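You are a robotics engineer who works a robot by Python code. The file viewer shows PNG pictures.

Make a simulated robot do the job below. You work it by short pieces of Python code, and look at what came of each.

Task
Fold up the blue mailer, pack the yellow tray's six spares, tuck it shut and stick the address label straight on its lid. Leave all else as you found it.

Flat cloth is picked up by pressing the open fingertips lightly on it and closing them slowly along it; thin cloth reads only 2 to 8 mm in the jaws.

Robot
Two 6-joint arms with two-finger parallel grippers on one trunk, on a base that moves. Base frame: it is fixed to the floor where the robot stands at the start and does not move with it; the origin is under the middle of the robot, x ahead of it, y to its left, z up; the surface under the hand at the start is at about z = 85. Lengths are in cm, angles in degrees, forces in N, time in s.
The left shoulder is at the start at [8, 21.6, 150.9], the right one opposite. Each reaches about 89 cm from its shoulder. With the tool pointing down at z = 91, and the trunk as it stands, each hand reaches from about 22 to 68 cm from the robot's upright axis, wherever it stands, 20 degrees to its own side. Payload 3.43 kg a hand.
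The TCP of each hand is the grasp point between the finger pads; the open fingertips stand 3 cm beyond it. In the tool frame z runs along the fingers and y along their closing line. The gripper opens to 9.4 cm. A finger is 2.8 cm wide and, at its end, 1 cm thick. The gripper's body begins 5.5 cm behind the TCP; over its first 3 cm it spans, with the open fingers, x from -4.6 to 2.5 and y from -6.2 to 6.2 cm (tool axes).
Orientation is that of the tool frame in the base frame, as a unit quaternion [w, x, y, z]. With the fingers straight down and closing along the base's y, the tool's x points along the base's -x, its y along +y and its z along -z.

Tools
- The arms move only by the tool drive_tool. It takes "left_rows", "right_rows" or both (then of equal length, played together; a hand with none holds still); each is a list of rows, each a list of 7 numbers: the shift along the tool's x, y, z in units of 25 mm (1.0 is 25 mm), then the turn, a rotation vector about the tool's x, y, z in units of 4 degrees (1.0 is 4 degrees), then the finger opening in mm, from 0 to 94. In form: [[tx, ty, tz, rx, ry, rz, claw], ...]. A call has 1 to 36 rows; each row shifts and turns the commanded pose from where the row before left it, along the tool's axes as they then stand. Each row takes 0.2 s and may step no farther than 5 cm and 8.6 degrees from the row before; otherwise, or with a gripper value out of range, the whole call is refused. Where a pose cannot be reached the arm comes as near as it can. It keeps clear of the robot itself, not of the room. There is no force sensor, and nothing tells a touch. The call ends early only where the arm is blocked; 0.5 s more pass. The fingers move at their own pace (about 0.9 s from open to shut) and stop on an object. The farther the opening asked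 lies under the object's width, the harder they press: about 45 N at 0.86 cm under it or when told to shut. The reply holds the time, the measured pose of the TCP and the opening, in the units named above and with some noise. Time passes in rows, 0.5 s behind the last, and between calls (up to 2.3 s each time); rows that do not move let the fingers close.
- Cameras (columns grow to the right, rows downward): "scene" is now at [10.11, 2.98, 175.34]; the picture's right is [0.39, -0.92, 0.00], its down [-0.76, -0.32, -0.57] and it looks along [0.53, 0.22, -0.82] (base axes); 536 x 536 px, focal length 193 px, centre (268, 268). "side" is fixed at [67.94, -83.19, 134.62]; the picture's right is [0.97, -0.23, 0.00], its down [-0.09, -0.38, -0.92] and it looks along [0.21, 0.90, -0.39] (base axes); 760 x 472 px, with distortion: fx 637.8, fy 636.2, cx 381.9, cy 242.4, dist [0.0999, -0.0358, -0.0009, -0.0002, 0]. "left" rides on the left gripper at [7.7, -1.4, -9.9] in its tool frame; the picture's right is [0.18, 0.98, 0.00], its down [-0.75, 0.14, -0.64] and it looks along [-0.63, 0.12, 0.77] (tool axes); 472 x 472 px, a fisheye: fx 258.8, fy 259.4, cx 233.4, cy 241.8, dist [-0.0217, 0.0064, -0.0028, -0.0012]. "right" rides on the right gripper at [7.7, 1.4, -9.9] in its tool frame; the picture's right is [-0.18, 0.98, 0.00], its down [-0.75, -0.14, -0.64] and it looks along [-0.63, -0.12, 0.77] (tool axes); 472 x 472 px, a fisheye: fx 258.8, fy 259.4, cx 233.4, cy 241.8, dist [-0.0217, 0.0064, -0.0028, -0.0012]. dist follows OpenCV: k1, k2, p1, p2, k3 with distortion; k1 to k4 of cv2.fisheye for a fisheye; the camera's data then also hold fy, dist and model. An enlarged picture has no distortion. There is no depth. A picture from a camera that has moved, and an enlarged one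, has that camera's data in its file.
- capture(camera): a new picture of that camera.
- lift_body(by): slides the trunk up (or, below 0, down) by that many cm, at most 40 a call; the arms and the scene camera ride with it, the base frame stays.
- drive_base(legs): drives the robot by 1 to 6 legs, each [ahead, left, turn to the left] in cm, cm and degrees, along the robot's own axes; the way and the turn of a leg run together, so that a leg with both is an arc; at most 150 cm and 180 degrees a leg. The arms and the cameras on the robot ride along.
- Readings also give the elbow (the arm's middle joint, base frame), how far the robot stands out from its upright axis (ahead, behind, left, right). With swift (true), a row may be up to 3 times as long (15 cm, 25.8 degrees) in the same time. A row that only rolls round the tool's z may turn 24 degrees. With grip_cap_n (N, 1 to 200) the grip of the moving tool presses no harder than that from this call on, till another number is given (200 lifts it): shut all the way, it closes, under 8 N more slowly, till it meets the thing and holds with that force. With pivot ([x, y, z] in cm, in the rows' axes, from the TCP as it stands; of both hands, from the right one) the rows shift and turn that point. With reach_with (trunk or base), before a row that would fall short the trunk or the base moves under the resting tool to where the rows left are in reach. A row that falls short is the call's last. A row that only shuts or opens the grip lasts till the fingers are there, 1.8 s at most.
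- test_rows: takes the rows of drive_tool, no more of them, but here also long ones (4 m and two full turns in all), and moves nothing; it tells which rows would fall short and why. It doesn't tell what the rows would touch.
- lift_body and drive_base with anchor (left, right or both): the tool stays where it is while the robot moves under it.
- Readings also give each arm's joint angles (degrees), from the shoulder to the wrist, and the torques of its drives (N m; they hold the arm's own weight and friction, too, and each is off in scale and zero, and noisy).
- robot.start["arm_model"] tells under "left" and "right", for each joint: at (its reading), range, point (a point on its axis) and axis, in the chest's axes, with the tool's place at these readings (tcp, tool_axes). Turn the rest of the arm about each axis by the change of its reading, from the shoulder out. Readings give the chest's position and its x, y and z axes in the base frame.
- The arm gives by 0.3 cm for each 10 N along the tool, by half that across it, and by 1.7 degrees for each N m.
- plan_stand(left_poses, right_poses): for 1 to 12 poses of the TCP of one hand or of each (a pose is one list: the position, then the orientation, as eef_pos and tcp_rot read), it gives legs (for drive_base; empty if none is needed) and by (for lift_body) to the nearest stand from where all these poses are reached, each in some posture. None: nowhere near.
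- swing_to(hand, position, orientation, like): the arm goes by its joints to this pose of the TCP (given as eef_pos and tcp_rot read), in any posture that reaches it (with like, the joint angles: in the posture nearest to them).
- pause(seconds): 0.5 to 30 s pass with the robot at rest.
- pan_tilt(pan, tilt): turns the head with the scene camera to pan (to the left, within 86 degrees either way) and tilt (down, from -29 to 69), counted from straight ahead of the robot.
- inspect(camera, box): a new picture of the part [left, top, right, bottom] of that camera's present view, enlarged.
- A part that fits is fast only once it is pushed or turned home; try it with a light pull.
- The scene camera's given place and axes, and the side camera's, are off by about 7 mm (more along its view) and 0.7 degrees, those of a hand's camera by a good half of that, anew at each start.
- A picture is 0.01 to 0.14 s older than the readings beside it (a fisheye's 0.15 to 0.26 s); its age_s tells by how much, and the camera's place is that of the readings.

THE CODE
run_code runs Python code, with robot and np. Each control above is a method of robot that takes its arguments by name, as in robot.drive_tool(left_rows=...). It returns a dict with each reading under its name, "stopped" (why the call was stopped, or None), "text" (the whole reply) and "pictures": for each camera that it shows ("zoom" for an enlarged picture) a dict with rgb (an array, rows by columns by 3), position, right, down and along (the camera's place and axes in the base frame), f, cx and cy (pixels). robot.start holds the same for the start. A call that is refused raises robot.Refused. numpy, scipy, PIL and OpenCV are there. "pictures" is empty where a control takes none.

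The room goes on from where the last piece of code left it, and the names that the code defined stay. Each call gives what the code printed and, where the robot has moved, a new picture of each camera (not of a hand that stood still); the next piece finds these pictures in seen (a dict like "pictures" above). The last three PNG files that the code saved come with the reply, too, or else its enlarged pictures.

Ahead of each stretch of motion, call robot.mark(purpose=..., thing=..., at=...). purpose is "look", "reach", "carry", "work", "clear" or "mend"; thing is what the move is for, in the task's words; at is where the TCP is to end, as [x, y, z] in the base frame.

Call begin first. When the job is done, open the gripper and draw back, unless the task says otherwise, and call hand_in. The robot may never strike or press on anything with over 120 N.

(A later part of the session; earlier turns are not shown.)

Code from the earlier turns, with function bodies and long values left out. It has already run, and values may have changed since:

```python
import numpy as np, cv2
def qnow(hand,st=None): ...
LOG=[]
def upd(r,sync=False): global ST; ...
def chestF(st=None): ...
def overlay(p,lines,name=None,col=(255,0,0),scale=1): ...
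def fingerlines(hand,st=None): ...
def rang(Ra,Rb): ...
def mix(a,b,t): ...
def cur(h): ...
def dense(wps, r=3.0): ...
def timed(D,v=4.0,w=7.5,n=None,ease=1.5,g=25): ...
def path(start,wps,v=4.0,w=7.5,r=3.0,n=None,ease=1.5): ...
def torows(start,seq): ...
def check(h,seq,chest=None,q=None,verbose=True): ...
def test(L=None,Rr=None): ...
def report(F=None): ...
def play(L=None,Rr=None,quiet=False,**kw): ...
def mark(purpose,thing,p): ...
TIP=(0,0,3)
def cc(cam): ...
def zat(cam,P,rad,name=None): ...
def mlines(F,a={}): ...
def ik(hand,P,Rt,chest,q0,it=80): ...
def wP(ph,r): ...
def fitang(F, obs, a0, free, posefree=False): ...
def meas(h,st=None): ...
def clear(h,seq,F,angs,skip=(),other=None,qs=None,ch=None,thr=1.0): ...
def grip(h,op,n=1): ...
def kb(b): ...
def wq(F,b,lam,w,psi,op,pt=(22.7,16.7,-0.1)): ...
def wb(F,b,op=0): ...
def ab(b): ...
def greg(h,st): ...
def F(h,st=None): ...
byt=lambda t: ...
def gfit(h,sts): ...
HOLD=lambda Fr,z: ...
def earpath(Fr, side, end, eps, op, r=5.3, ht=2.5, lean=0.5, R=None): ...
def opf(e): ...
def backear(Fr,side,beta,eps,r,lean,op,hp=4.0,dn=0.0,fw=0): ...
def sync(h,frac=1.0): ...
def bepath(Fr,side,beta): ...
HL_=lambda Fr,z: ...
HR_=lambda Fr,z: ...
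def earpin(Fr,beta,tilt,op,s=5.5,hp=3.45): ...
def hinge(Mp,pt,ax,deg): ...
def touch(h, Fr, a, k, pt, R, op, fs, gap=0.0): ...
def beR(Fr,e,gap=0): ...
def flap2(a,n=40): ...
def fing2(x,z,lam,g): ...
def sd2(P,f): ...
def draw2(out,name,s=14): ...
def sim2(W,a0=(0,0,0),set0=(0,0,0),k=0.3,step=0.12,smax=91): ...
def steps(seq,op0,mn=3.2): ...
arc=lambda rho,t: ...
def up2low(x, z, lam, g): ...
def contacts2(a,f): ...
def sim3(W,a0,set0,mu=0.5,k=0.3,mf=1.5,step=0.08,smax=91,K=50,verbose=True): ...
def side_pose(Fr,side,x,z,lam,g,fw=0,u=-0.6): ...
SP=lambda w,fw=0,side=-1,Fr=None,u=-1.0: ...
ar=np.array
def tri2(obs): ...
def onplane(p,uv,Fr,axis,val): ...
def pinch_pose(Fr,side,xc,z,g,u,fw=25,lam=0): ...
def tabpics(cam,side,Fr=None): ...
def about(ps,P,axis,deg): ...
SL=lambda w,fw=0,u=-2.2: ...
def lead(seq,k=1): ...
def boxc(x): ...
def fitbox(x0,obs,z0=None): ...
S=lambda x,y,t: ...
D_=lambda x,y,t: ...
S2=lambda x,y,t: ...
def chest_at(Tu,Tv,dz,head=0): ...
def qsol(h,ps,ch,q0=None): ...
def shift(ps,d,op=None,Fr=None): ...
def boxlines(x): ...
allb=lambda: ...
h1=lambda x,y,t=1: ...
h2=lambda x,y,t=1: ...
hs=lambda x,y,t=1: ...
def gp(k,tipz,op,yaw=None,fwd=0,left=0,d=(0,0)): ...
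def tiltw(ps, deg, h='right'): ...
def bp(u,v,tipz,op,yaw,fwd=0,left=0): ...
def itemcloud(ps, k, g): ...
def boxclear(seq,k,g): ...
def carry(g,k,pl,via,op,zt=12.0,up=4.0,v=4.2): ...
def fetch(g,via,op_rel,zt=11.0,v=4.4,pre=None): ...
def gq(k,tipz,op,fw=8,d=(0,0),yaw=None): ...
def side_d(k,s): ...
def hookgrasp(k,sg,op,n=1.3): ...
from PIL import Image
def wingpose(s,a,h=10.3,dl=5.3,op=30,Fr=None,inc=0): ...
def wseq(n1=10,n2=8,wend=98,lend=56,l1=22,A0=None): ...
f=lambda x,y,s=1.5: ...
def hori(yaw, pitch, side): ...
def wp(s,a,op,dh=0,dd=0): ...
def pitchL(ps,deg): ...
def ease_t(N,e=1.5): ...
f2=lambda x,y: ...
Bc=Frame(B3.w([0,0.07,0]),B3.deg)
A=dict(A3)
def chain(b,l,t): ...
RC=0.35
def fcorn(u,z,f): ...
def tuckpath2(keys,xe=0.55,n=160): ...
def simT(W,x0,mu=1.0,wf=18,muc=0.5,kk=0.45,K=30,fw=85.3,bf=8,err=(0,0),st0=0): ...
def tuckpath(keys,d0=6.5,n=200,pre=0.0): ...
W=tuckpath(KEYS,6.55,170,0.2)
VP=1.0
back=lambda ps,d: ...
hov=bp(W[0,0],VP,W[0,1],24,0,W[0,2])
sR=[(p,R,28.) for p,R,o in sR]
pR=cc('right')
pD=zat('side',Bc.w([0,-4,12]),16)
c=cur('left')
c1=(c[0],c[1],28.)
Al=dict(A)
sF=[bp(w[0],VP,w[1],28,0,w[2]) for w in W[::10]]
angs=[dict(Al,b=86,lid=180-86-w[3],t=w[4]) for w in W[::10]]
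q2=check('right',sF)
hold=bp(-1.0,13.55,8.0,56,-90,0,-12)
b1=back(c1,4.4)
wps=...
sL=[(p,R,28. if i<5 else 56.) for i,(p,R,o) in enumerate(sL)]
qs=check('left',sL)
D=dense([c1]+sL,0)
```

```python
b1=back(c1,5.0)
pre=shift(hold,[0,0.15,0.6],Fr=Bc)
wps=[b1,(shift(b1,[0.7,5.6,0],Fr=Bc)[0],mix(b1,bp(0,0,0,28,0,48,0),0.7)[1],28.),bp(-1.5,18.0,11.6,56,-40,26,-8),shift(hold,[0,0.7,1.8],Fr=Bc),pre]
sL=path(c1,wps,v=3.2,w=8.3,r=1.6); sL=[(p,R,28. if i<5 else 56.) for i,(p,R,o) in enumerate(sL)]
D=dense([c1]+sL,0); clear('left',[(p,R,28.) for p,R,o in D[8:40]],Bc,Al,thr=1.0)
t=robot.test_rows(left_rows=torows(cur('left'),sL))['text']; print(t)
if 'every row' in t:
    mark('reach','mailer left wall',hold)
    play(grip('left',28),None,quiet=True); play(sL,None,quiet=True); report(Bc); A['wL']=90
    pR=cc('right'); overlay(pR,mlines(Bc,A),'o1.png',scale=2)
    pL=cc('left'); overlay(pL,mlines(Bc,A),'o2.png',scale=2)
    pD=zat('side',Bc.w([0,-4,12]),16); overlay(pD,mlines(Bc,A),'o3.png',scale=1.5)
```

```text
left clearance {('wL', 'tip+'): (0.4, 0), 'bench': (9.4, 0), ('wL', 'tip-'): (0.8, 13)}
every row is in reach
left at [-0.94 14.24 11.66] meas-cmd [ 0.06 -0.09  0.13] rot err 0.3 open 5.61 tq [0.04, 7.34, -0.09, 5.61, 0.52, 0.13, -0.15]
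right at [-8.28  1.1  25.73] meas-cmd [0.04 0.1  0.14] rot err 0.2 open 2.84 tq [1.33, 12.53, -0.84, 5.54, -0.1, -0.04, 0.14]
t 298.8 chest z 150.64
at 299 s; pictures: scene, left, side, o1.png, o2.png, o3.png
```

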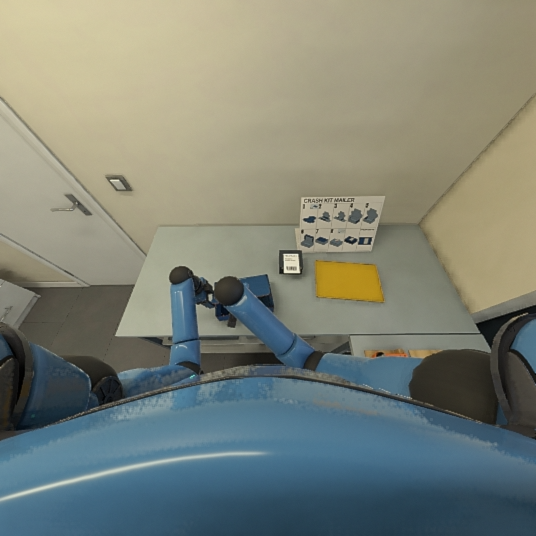

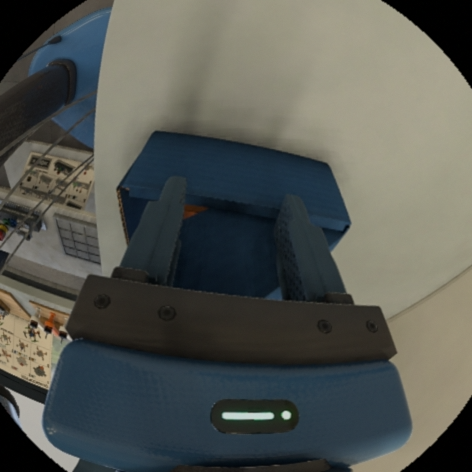

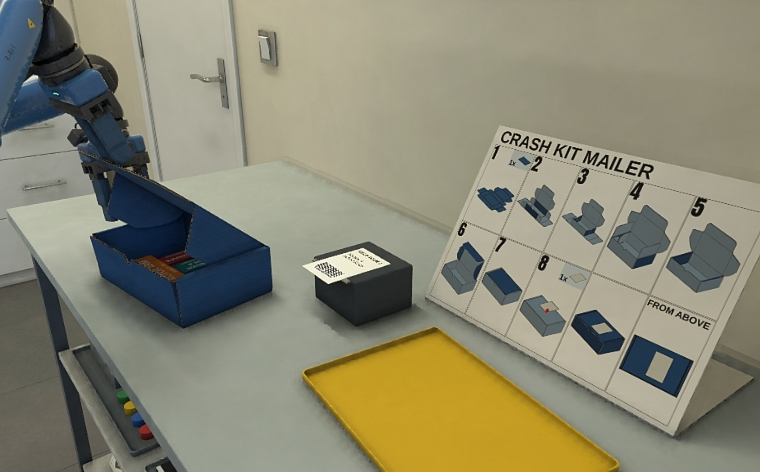

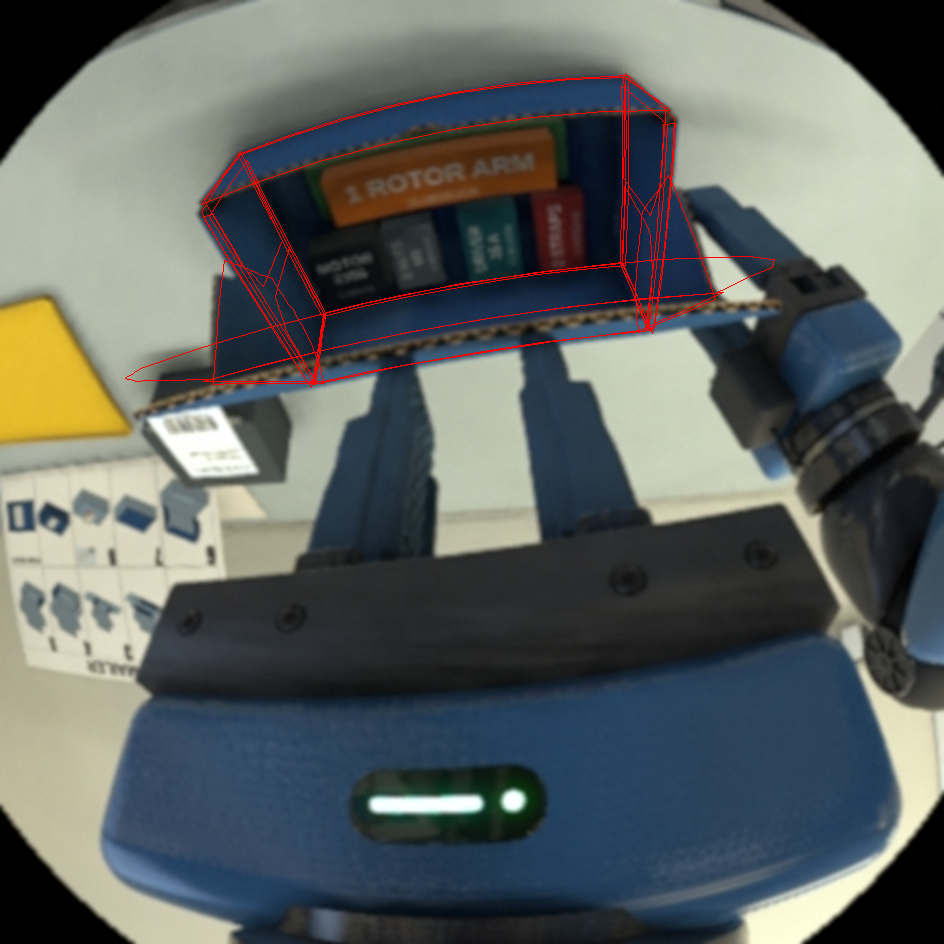

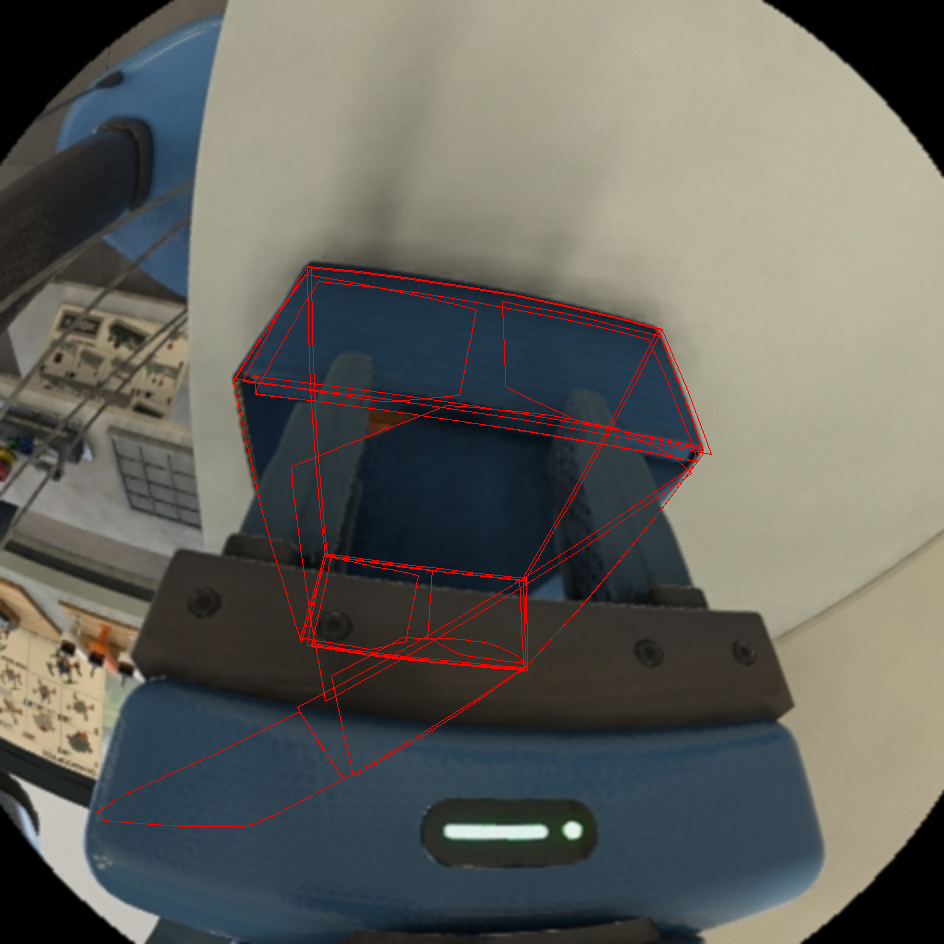

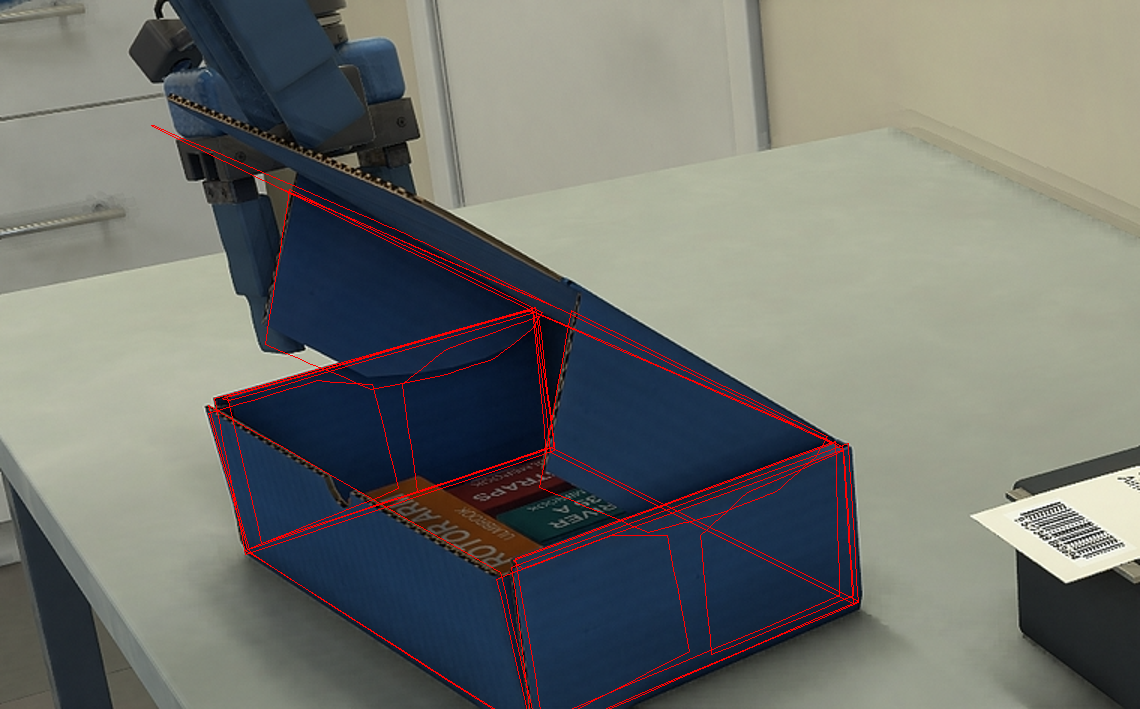

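```python
Z1=zat('side',Bc.w([-7,0,21]),5,'z1.png')
obs=[(pR,'t',(39.05,9.4,-0.15),f2(762,303)),(pR,'t',(39.05,-9.4,-0.15),f2(150,407)),(pD,'lid',(31.9,-11.8,-0.15),(ar([577,288])+0.5)/1.5-0.5),(pD,'b',(16,-12.5,-0.3),(ar([848,445])+0.5)/1.5-0.5)]
for l in (48.5,49.3):
    a=dict(A,lid=l,t=0.5); 
    print(l,[ (chain(a['b'],l,0)[2]).round(2)])
a=dict(A,lid=49,t=0.5)
overlay(Z1,mlines(Bc,a)+fingerlines('right'),'o1.png',scale=1.5) if True else None
overlay(pR,mlines(Bc,a),'o2.png',scale=2)
m=meas('right'); tp=Bc.l(m[0]+m[1]@TIP); print(tp)
p1,p2,p3,d1,d2=chain(A['b'],49,0.5); cs,zt,xt=fcorn(tp[0],tp[2],22); print('d',(cs[0]-p2)@d2,'gap',(cs[0]-p2)@ar([d2[1],-d2[0]])-RC)
```

```text
48.5 [array([-8.89, 23.06])]
49.3 [array([-9.1 , 22.81])]
[-7.16  1.09 22.95]
d 6.563879298274943 gap 0.1877776185095985
at 299 s; pictures: z1.png, o1.png, o2.png
```

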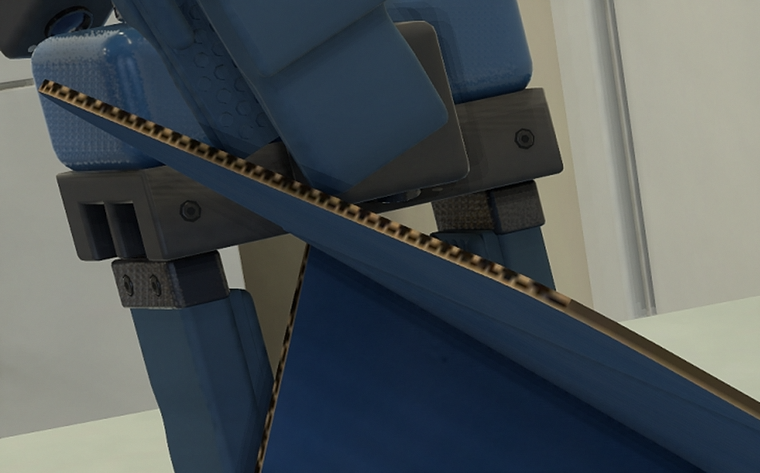

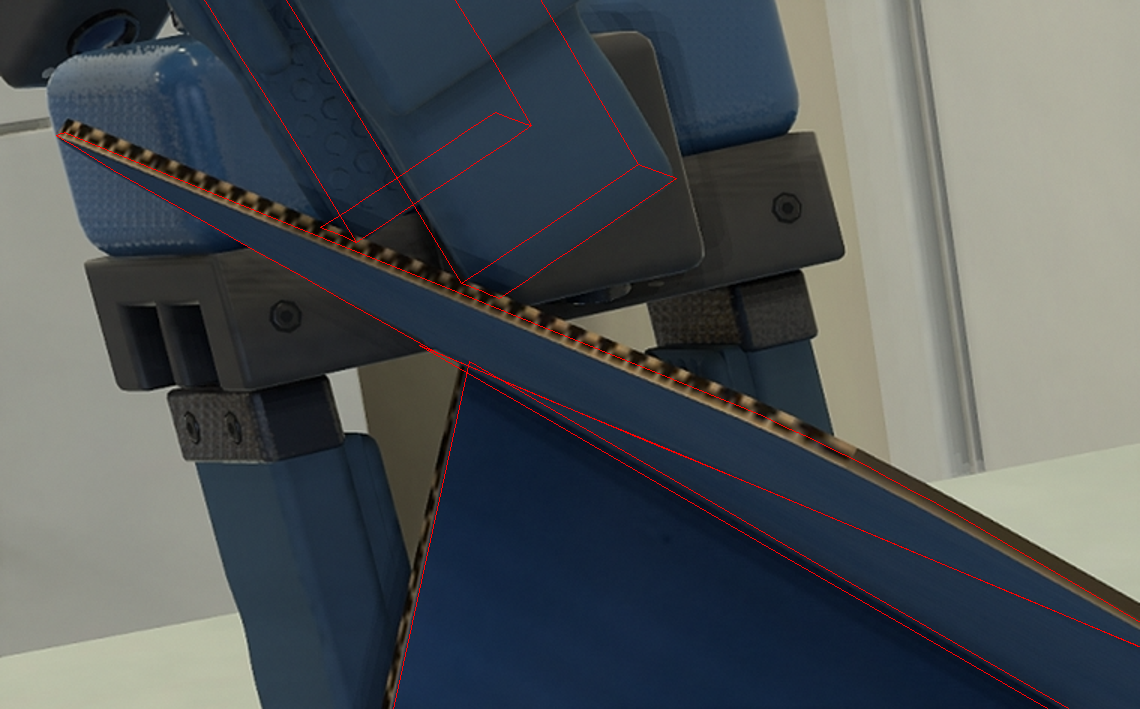

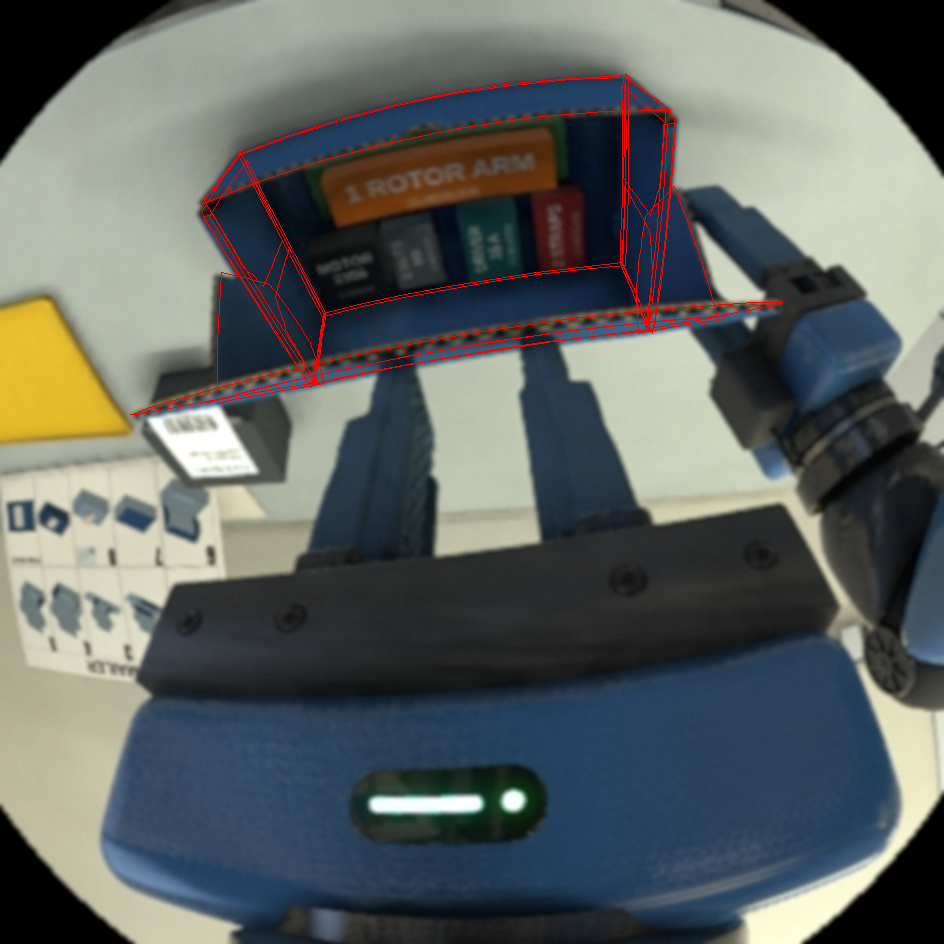

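```python
KEYS=[(41,1,22,89.3),(38,8,23,89),(37,30,34,87.5),(37,60,44,85.5),(35,85,42,85.3),(31,104,22,85.3),(18.5,102,14,85.3)]
W=tuckpath(KEYS,6.55,170,0.2)
for mu,wf in ((1.2,7),(1.0,7),(0.9,7),(0.8,7),(1.0,19),(0.8,15),(0.7,14),(0.6,12)):
    o=simT(W,[89.5,49.3,1],mu,wf); i=np.argmax(o[:,4]<7.8); print(mu,wf,'at30',o[30,[0,1,6]].round(1),'at60',o[60,[0,1,6]].round(1),'entry',o[i,:4].round(1),'end',o[-1].round(1),'Fmax',o[:,5].max().round(1))
print(W[[30,60]].round(1))
```

```text
1.2 7 at30 [36.2 16.9  6. ] at60 [32.4 33.5  5.3] entry [ 26.5 101.6  85.2  -7.2] end [14.7 98.9 85.2 -7.2  4.5 10.1  2.8] Fmax 10.3
1.0 7 at30 [36.1 16.8  6. ] at60 [28.1 18.2  4.8] entry [42.1  4.5 89.4 -9.2] end [  2.9   5.9  87.9 -14.5   8.1   1.5   1.6] Fmax 1.7
0.9 7 at30 [36.1 16.8  6. ] at60 [27.9 17.4  4.8] entry [42.1  4.5 89.4 -9.2] end [  2.9   6.   87.7 -14.5   8.1   1.5   1.6] Fmax 1.6
0.8 7 at30 [36.1 16.7  6. ] at60 [27.7 16.7  4.8] entry [42.1  4.5 89.4 -9.2] end [  2.9   6.1  87.4 -14.5   8.1   1.5   1.7] Fmax 1.6
1.0 19 at30 [39.4 26.8  6.1] at60 [36.2 45.2  6. ] entry [ 26.2 102.4  85.2  -7.1] end [ 18.4 101.1  85.2  -7.1   5.5   7.1   3.9] Fmax 7.3
0.8 15 at30 [38.3 23.5  6.1] at60 [34.7 41.1  5.7] entry [ 26.5 102.2  85.2  -7.1] end [ 16.8 100.4  85.2  -7.2   5.1   8.2   3.4] Fmax 8.5
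0.7 14 at30 [37.9 22.3  6.1] at60 [33.9 38.5  5.6] entry [ 26.5 101.9  85.2  -7.2] end [15.7 99.7 85.2 -7.2  4.8  9.1  3.1] Fmax 9.5
0.6 12 at30 [37.3 20.4  6. ] at60 [29.2 22.3  4.9] entry [41.3  2.1 89.4 -9.2] end [  3.3   8.8  86.9 -14.4   7.9   1.8   1.7] Fmax 1.9
[[-9.  20.  29.3 37.4 20.6  6.4]
 [-9.2 17.  39.7 37.  47.1  6.3]]
at 299 s; pictures: none, as the robot has not moved
```

```python
def mkE(xe=0.8,keys=None,n=150):
    keys=keys or [(39.3,1.5,21,89.3),(37.5,9,20,85.3),(36.5,30,28,85.3),(36,60,36,85.3),(34,85,28,85.3),(31,105,18,85.3),(19.5,103,9,85.3)]
    W=tuckpath2(keys,xe,n); s0=ar([-7.16,22.95,22,41.3,0.5,6.5])
    return np.vstack([np.linspace(s0,W[0],14)[:-1],W])
WE=mkE(0.8); print(WE[::12].round(1),WE[-1].round(1))
for mu,wf,err in ((1.0,7,(0,0)),(1.3,7,(0,0)),(0.6,7,(0,0)),(1.0,12,(0,0)),(1.0,7,(0.25,-0.22)),(1.0,7,(-0.25,0.22)),(0.6,7,(0.25,-0.22)),(0.6,7,(-0.25,0.22)),(1.0,7,(0.45,-0.4))):
    o=simT(WE,[89.5,49.3,0.6],mu,wf,err=err,muc=0.3); i=np.argmax(o[:,4]<7.8); print(mu,wf,err,'at45',o[45,[0,1,2]].round(1),'entry',o[i,:4].round(1),'end',o[-1].round(1),'Fmax',o[:,5].max().round(1))
```

```text
[[ -7.2  23.   22.   41.3   0.5   6.5]
 [ -8.9  22.7  21.1  39.5   1.4   7.1]
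 [ -9.4  21.3  20.   37.6   8.7   7.2]
 [-10.1  20.   24.   37.   19.5   7.2]
 [-10.5  18.5  28.1  36.5  30.3   7.2]
 [-10.6  17.   31.2  36.3  41.9   7.2]
 [-10.3  15.6  34.3  36.1  53.5   7.2]
 [ -9.9  14.2  34.6  35.6  64.5   7.2]
 [ -9.4  13.   31.3  34.8  74.7   5.2]
 [ -8.8  12.2  28.   34.   84.9   5.1]
 [ -8.3  11.4  23.5  32.7  93.9   5. ]
 [ -7.8  10.8  19.   31.3 103.    4.8]
 [ -7.9   9.8  14.9  27.1 104.3   4.7]
 [ -8.2   8.5  11.   22.  103.4   4.7]] [ -8.3   7.9   9.   19.5 103.    4.6]
1.0 7 (0, 0) at45 [37.7 29.2 85.3] entry [ 26.4 102.2  85.2  -7.2] end [ 19.8 101.   85.2  -7.2   5.9   4.8   5.4] Fmax 4.9
1.3 7 (0, 0) at45 [37.5 28.9 85.3] entry [ 26.4 102.1  85.2  -7.2] end [ 19.7 101.   85.2  -7.2   5.9   4.8   5.4] Fmax 4.9
0.6 7 (0, 0) at45 [38.1 30.1 85.3] entry [ 26.4 102.2  85.2  -7.2] end [ 20.  101.1  85.2  -7.2   6.    4.8   5.4] Fmax 4.9
1.0 12 (0, 0) at45 [37.9 29.8 85.3] entry [ 26.4 102.3  85.2  -7.1] end [ 20.3 101.2  85.2  -7.2   6.1   4.7   5.5] Fmax 4.8
1.0 7 (0.25, -0.22) at45 [36.  28.6 85.3] entry [ 26.3 100.   85.2  -7.4] end [ 14.2 102.7  85.2  -6.7   4.4   6.9   4.1] Fmax 7.2
1.0 7 (-0.25, 0.22) at45 [39.4 29.9 85.3] entry [26.  99.7 85.2 -7.4] end [22.7 99.3 85.2 -7.5  6.8  4.1  6. ] Fmax 4.2
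0.6 7 (0.25, -0.22) at45 [36.5 29.6 85.3] entry [  5.2  16.4  85.6 -14.1] end [  0.5  17.   86.9 -14.1   5.7   1.4   1.8] Fmax 2.1
0.6 7 (-0.25, 0.22) at45 [39.8 30.7 85.3] entry [26.  99.8 85.2 -7.4] end [22.8 99.4 85.2 -7.5  6.8  4.2  6. ] Fmax 4.2
1.0 7 (0.45, -0.4) at45 [33.1 21.4 85.3] entry [25.7 95.9 85.2 -7.9] end [ 12.3 106.1  85.2  -6.2   3.9   7.8   3.8] Fmax 8.3
at 299 s; pictures: none, as the robot has not moved
```

```python
hold=bp(-1.0,13.62,7.2,56,-90,0,-12)
mark('work','mailer left wall',hold)
play(path(cur('left'),[hold],v=1.0,ease=1),None,quiet=True); print('left',F('left'),Bc.l(meas('left')[0]+meas('left')[1]@TIP))
KE=[(39.3,1.5,21,89.3),(37.5,9,20,85.3),(36.5,30,28,85.3),(36,60,36,85.3),(34,85,28,85.3),(31,105,18,85.3),(19.5,103,9,85.3)]
WE=tuckpath2(KE,0.68,300)
def wpose(w,dz=-0.12,du=0): return bp(w[0]+du,VP,w[1]+dz,28,0,w[2])
i1=int(np.argmax(WE[:,4]>=32))
D=[cur('right')]+[wpose(w) for w in WE[:i1+1]]
sR=timed(D,v=1.2,w=6,ease=1); print(len(sR)); check('right',sR)
print([Bc.l(p+R@TIP)[[0,2]].round(1) for p,R,o in sR])
if F('left')[2]>6:
    mark('work','mailer tuck flap',sR[-1]); play(None,sR,quiet=True); report(Bc); print(F('left'),F('right'))
    a=dict(A,b=85.3,lid=180-85.3-WE[i1,3],t=WE[i1,4])
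    pR=cc('right'); overlay(pR,mlines(Bc,a),'o1.png',scale=2)
    pD=zat('side',Bc.w([-2,-4,13]),13); overlay(pD,mlines(Bc,a),'o3.png',scale=1.5)
```

```text
left [ 0.31 -0.59  4.8 ] [-0.96 13.62  7.68]
7
right rows 7 ik err 0.01 margin 7 jump 4 lowest(elbow/wrist/cam) 22.4 q end [-60.   1. 113. -22. -94.  44.]
[array([-7.8, 22.7]), array([-9. , 22.6]), array([-9.4, 21.6]), array([-9.8, 20.6]), array([-10.2,  19.6]), array([-10.5,  18.6]), array([-10.6,  18.1])]
at 300 s; pictures: scene, left, side
```

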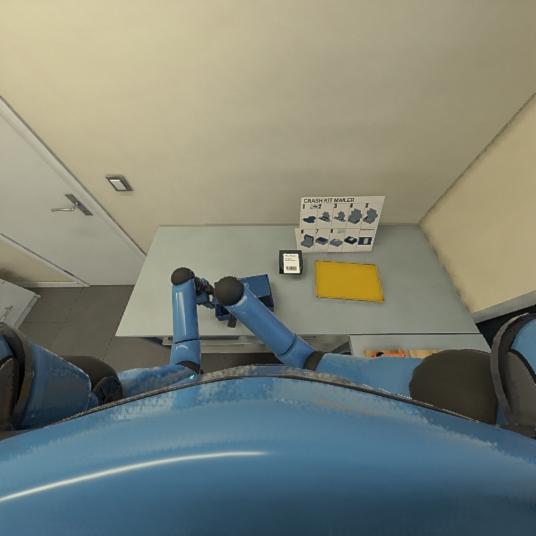

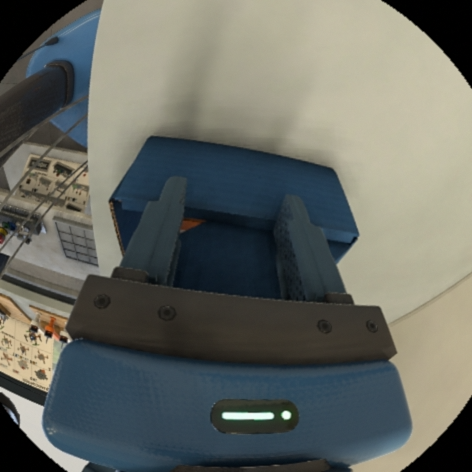

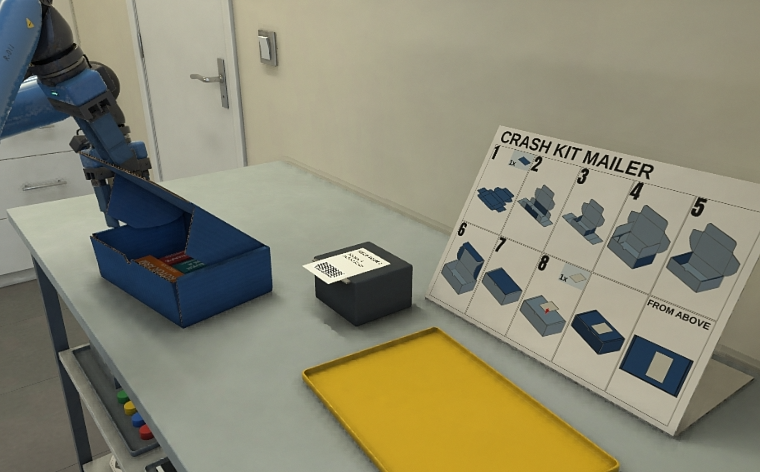

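```python
hold=bp(-1.0,13.6,6.65,56,-90,0,-12)
sL=path(cur('left'),[hold],v=0.5,ease=0.5)
mark('work','mailer tuck flap',sR[-1]); play(sL,sR,quiet=True); report(Bc); print(F('left'),F('right'))
a=dict(A,b=85.3,lid=180-85.3-WE[i1,3],t=WE[i1,4])
pR=cc('right'); overlay(pR,mlines(Bc,a),'o1.png',scale=2)
pD=zat('side',Bc.w([-2,-4,13]),13); overlay(pD,mlines(Bc,a),'o3.png',scale=1.5)
Z1=zat('side',Bc.w([-9,0,18]),5,'z1.png')
```

```text
left at [-0.96 14.28 10.58] meas-cmd [0.04 0.06 1.  ] rot err 0.7 open 5.64 tq [0.06, 1.25, -0.35, 1.41, -0.86, -0.03, -0.1]
right at [-11.79   0.91  22.87] meas-cmd [ 0.27 -0.09  2.14] rot err 4.6 open 2.83 tq [3.67, 9.55, -1.03, 4.62, -0.8, 0.45, 0.08]
t 301.0 chest z 150.71
[ 1.49 -1.12 12.98] [-5.62  0.59  4.69]
at 301 s; pictures: scene, right, side, o1.png, o3.png, z1.png
```

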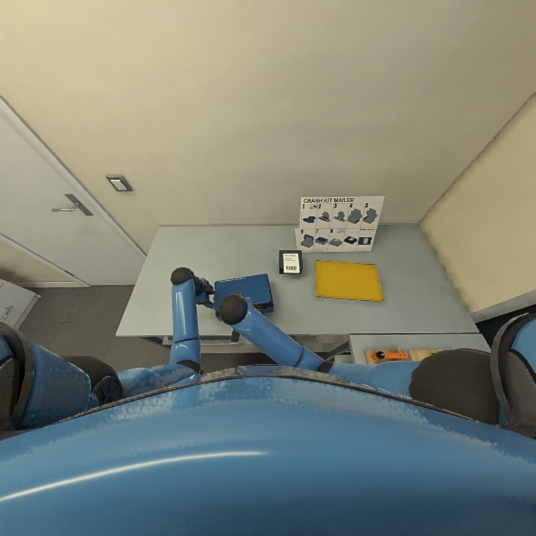

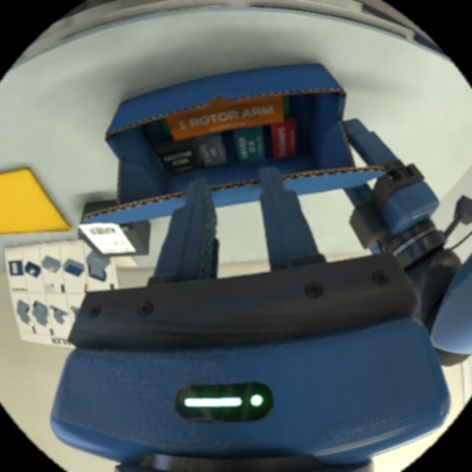

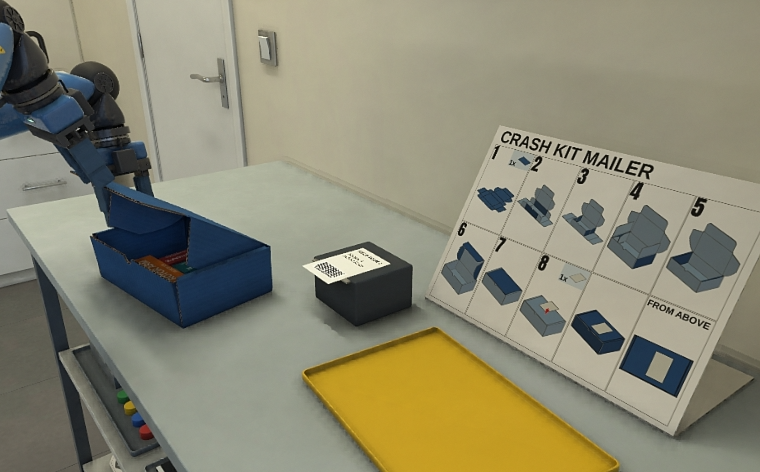

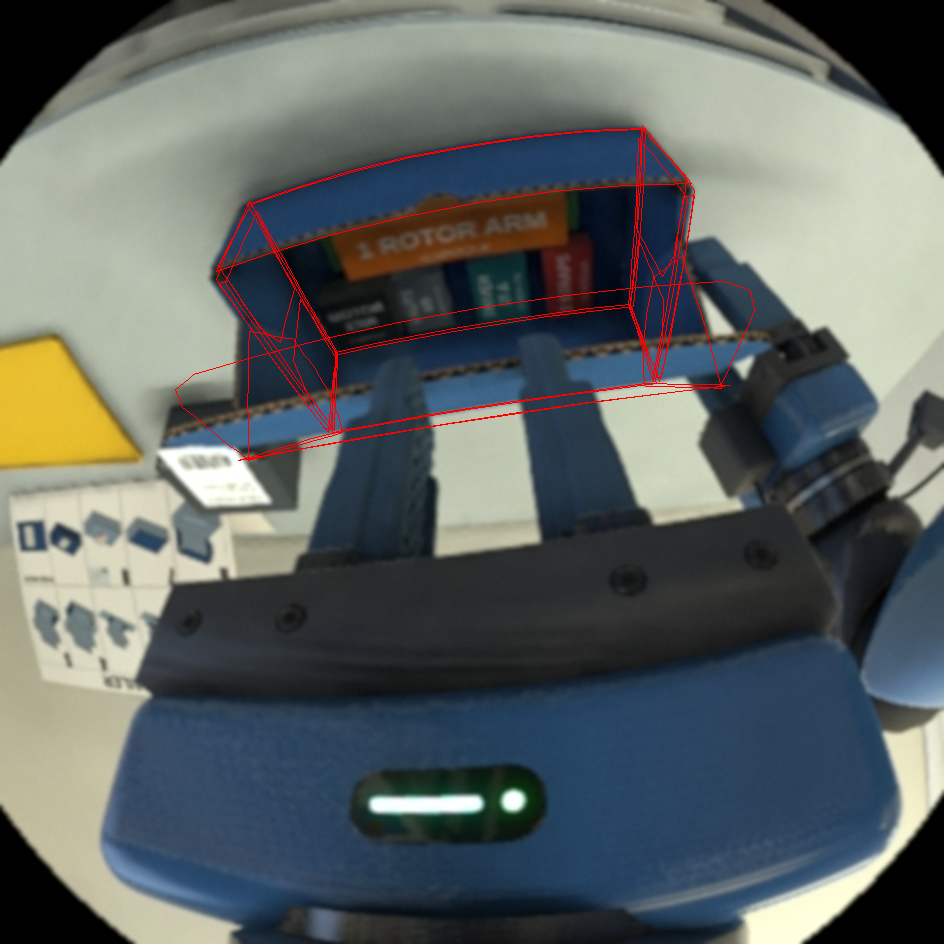

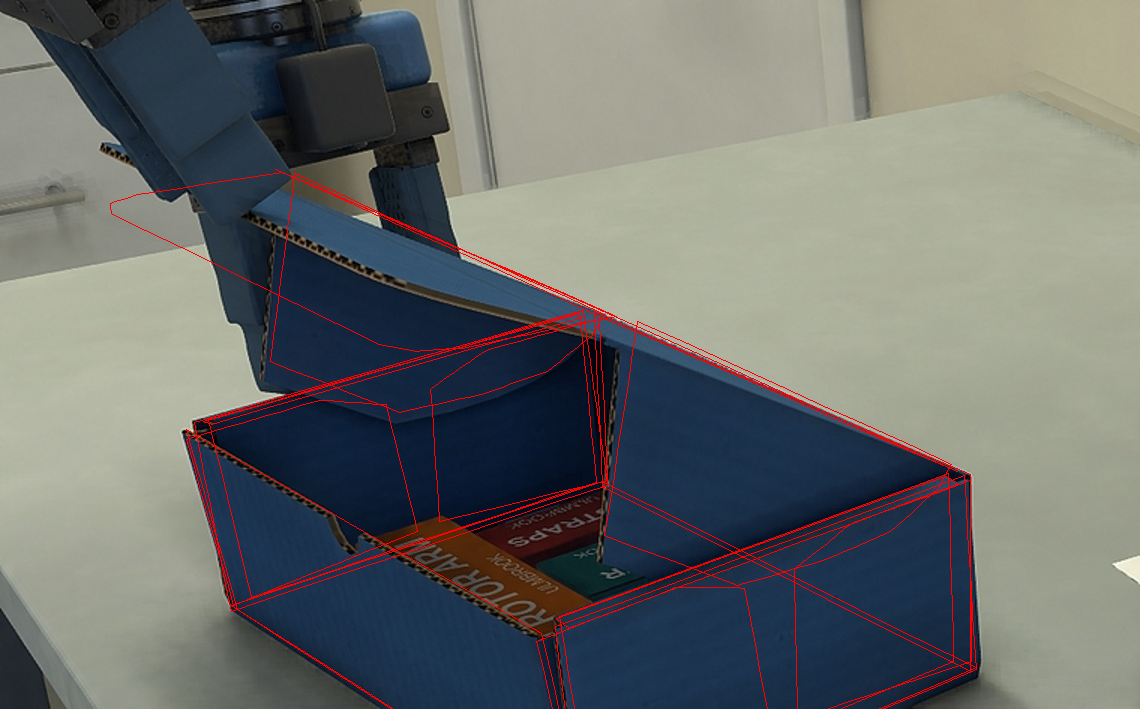

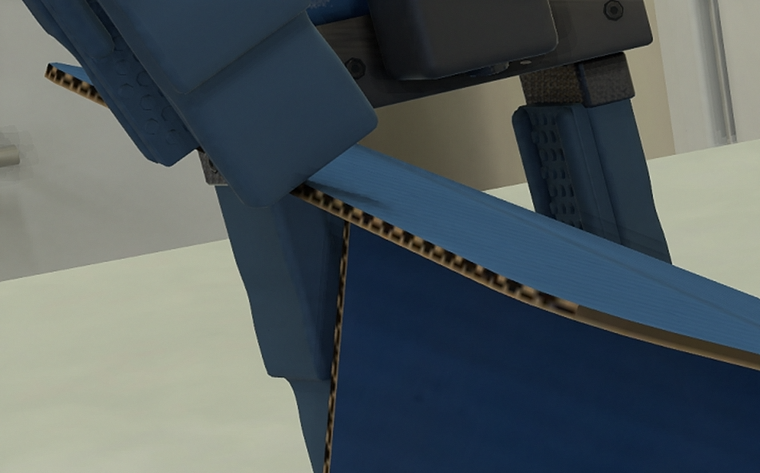

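```python
print(LOG[-1]['text'][:1500]); print(LOG[-1]['stopped'])
for i,ps in enumerate(sR): print(i,(Bc.l(ps[0])-Bc.l(meas('right')[0])).round(2),round(rang(ps[1],meas('right')[1]),1))
```

```text
time: 301.0
left_eef_pos: [49.34, 30.96, 95.89]
left_tcp_rot: [0.098, 0.466, 0.878, -0.051]
left_opening: 5.64
left_joint angles: [12.5, 1.0, 0.0, 97.9, 12.9, -99.3, -90.8]
left_joint torques: [0.06, 1.25, -0.35, 1.41, -0.86, -0.03, -0.1]
left_elbow: [21.74, 15.43, 114.51]
right_eef_pos: [47.92, 13.81, 108.18]
right_tcp_rot: [0.198, -0.29, 0.934, 0.062]
right_opening: 2.83
right_joint angles: [-57.0, 4.3, 0.0, 114.5, -17.5, -101.6, 40.9]
right_joint torques: [3.67, 9.55, -1.03, 4.62, -0.8, 0.45, 0.08]
right_elbow: [36.97, -19.97, 114.61]
right hand out of reach, approached as far as the arm can: row 6 (row 6: the arm would meet the robot's body; short by 1.2 cm and 3.0 degrees)
left joints allow a turn about the tool's z of: [80.0, -260.0]
right joints allow a turn about the tool's z of: [130.0, -210.0]
trunk travel left (down, up): [-83.8, 0.2]
robot x, y, heading: [20.16, -9.58, 24.5]
stands out: [48.9, 40.4, 37.2, 37.8]
chest position: [19.65, -10.21, 150.71]
chest axes: [[0.9097, 0.4152, 0.0025], [-0.4152, 0.9098, 0.0007], [-0.002, -0.0017, 1.0]]
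head pan, tilt: [0.0, 58.0]
None
0 [2.9  0.09 2.64] 2.3
1 [1.76 0.09 2.48] 2.9
2 [1.33 0.09 1.52] 3.7
3 [0.85 0.09 0.5 ] 2.3
4 [ 0.3   0.09 -0.52] 0.6
5 [-0.13  0.09 -1.58] 3.4
6 [-0.27  0.09 -2.14] 4.6
at 301 s; pictures: none, as the robot has not moved
```

```python
upd(robot.pause(seconds=0.5)) if False else None
sync('right'); report(Bc)
g15=lambda x,y:(ar([x,y])+0.5)/1.5-0.5
Z2=zat('side',Bc.w([0,-12,12]),8,'z2.png'); Z3=zat('scene',Bc.w([2,-6,10]),12); Image.fromarray(Z3['rgb']).resize((1072,1072),Image.BICUBIC).save('z3.png')
m=meas('right'); print('tip',Bc.l(m[0]+m[1]@TIP),'tool z',Bc.R.T@m[1][:,2])
def reach(ps,h='right'):
    s=path(cur(h),[ps],v=4,w=8,ease=0.01); t=robot.test_rows(**{h+'_rows':torows(cur(h),s)})['text']
    return 'ok' if 'every row' in t else t[t.find('('):][:90]
for (u,z,f,l) in ((-10.5,18.5,24,0),(-10.5,18.5,18,0),(-10.6,17,22,0),(-10.6,17,16,0),(-10.3,15.5,20,0),(-9.4,13,22,0),(-8.3,11.4,22,0),(-7.8,10.8,18,0),(-8.3,8,9,0),(-10.6,17,30,8),(-10.6,17,30,14),(-10.3,15.5,34,14),(-10.3,15.5,34,20)):
    ps=bp(u,VP,z,28,0,f,l); q=ik('right',ps[0],ps[1],chestF(),qnow('right'))[0]; print((u,z,f,l),q.round(0),reach(ps))
```

```text
left at [-0.96 14.28 10.58] meas-cmd [0.04 0.06 1.  ] rot err 0.7 open 5.64 tq [0.06, 1.25, -0.35, 1.41, -0.86, -0.03, -0.1]
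right at [-11.79   0.91  22.87] meas-cmd [0. 0. 0.] rot err 0.0 open 2.83 tq [3.67, 9.55, -1.03, 4.62, -0.8, 0.45, 0.08]
t 301.0 chest z 150.71
tip [-10.58   0.92  20.13] tool z [ 0.41  0.   -0.91]
(-10.5, 18.5, 24, 0) [-57.   4. 112. -18. -99.  42.] ok
(-10.5, 18.5, 18, 0) [ -55.    6.  110.  -13. -104.   40.] ok
(-10.6, 17, 22, 0) [-56.   4. 110. -16. -98.  42.] ok
(-10.6, 17, 16, 0) [ -54.    6.  108.  -11. -103.   41.] ok
(-10.3, 15.5, 20, 0) [-55.   4. 107. -14. -97.  42.] ok
(-9.4, 13, 22, 0) [-55.   3. 103. -15. -90.  43.] ok
(-8.3, 11.4, 22, 0) [-54.   4.  99. -15. -87.  43.] ok
(-7.8, 10.8, 18, 0) [-52.   7.  96. -12. -89.  41.] ok
(-8.3, 8, 9, 0) [-49.  10.  88.  -6. -91.  39.] ok
(-10.6, 17, 30, 8) [-57.  -3. 115. -17. -85.  47.] ok
(-10.6, 17, 30, 14) [-54.  -6. 117. -12. -80.  47.] ok
(-10.3, 15.5, 34, 14) [-56.  -8. 114. -16. -74.  50.] ok
(-10.3, 15.5, 34, 20) [-53. -10. 115. -11. -68.  50.] ok
at 301 s; pictures: scene, side, z2.png, z3.png
```

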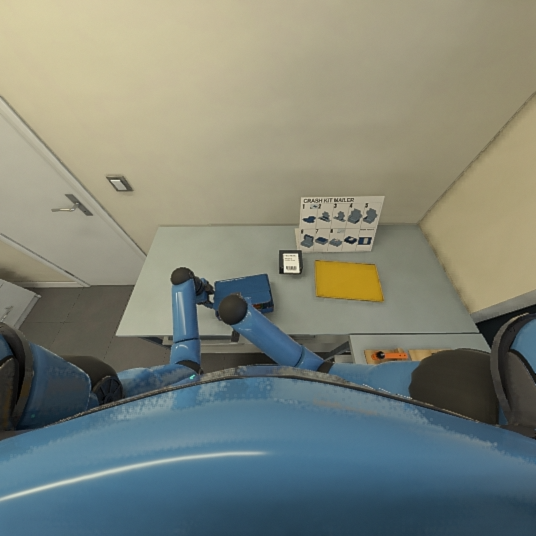

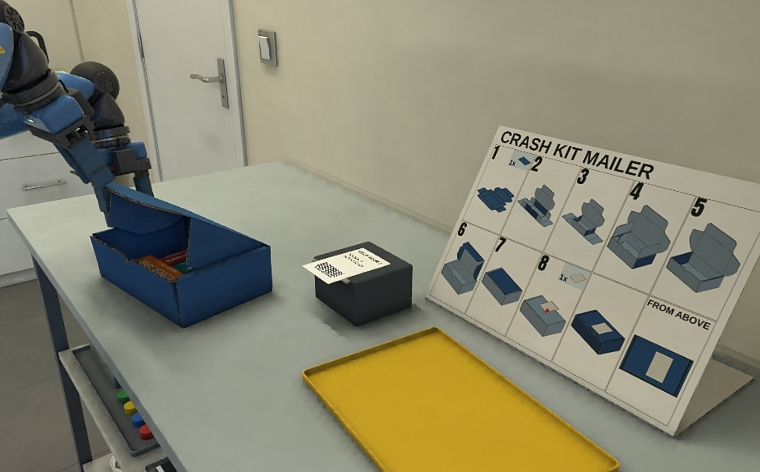

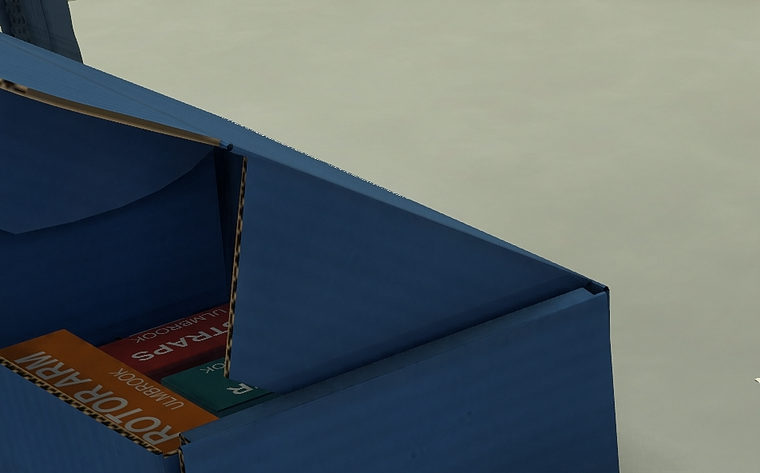

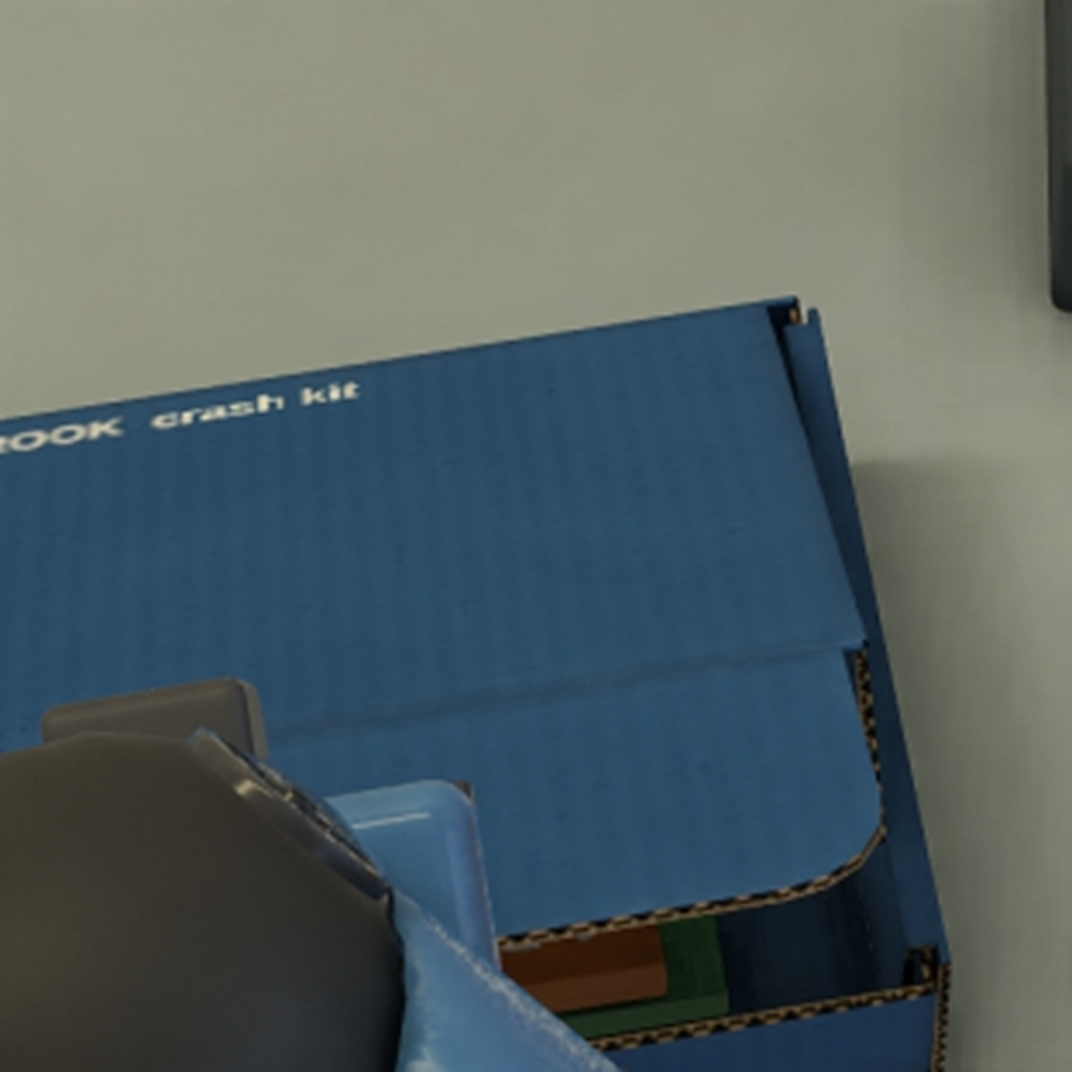

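```python
obs=[(Z2,'lid',(31.9,-11.8,-0.2),(230,146)),(Z2,'b',(16,-12.5,-0.3),(608,287)),(Z2,'wR',(28.8,-18.55,-0.15),(227,377)),(Z2,'t',(39.05,-9.4,-0.15),(6,84)),
 (Z3,'lid',(31.9,-11.8,-0.3),f2(866,644)),(Z3,'b',(16,-12.5,-0.3),f2(797,298)),(Z3,'t',(39.05,-9.4,-0.15),f2(800,888)),(Z3,'t',(37.3,-11.25,-0.15),f2(882,800)),
 (Z1,'t',(39.05,9.4,-0.15),(58,75)),(pR,'t',(39.05,9.4,-0.15),f2(757,337)),(pR,'t',(39.05,-9.4,-0.15),f2(178,431))]
A4,_=fitang(Bc,obs,dict(A,t=10,lid=57),['b','lid','t'])
p1,p2,p3,d1,d2=chain(A4['b'],A4['lid'],A4['t']); tp=Bc.l(m[0]+m[1]@TIP); cs,zt,xt=fcorn(tp[0],tp[2],24.2); q=p3-tp[[0,2]]; print('phi',180-A4['b']-A4['lid'],'xe',q@xt,'gap',q@zt)
overlay(pR,mlines(Bc,A4),'o1.png',scale=2); overlay(Z1,mlines(Bc,A4)+fingerlines('right'),'o2.png',scale=1.5); overlay(Z2,mlines(Bc,A4),'o3.png',scale=1.5)
```

```text
{'b': 87.3, 'lid': 59.4, 'wL': 90.0, 'f': 85.2, 'efR': 90.0, 'efL': 92.0, 'ebL': 90.0, 'ebR': 90.0, 'sR': 89.0, 'rR': 83.0, 'iR': 97.0, 'iL': 97.0, 'sL': 89.0, 'rL': 83.0, 'wR': 90.0, 't': 4.1} T [ -7.94 -26.05   0.31] 34.3 res [ 0.12  0.1   0.03 -0.01 -0.02 -0.01 -0.5  -0.24 -0.15 -0.09 -0.33 -0.07 -0.08 -0.02 -0.09  0.25 -0.22 -0.07 -0.28 -0.02  0.12 -0.02]
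phi 33.24711833659054 xe 0.4913766154588976 gap 0.10180391907935006
at 301 s; pictures: o1.png, o2.png, o3.png
```

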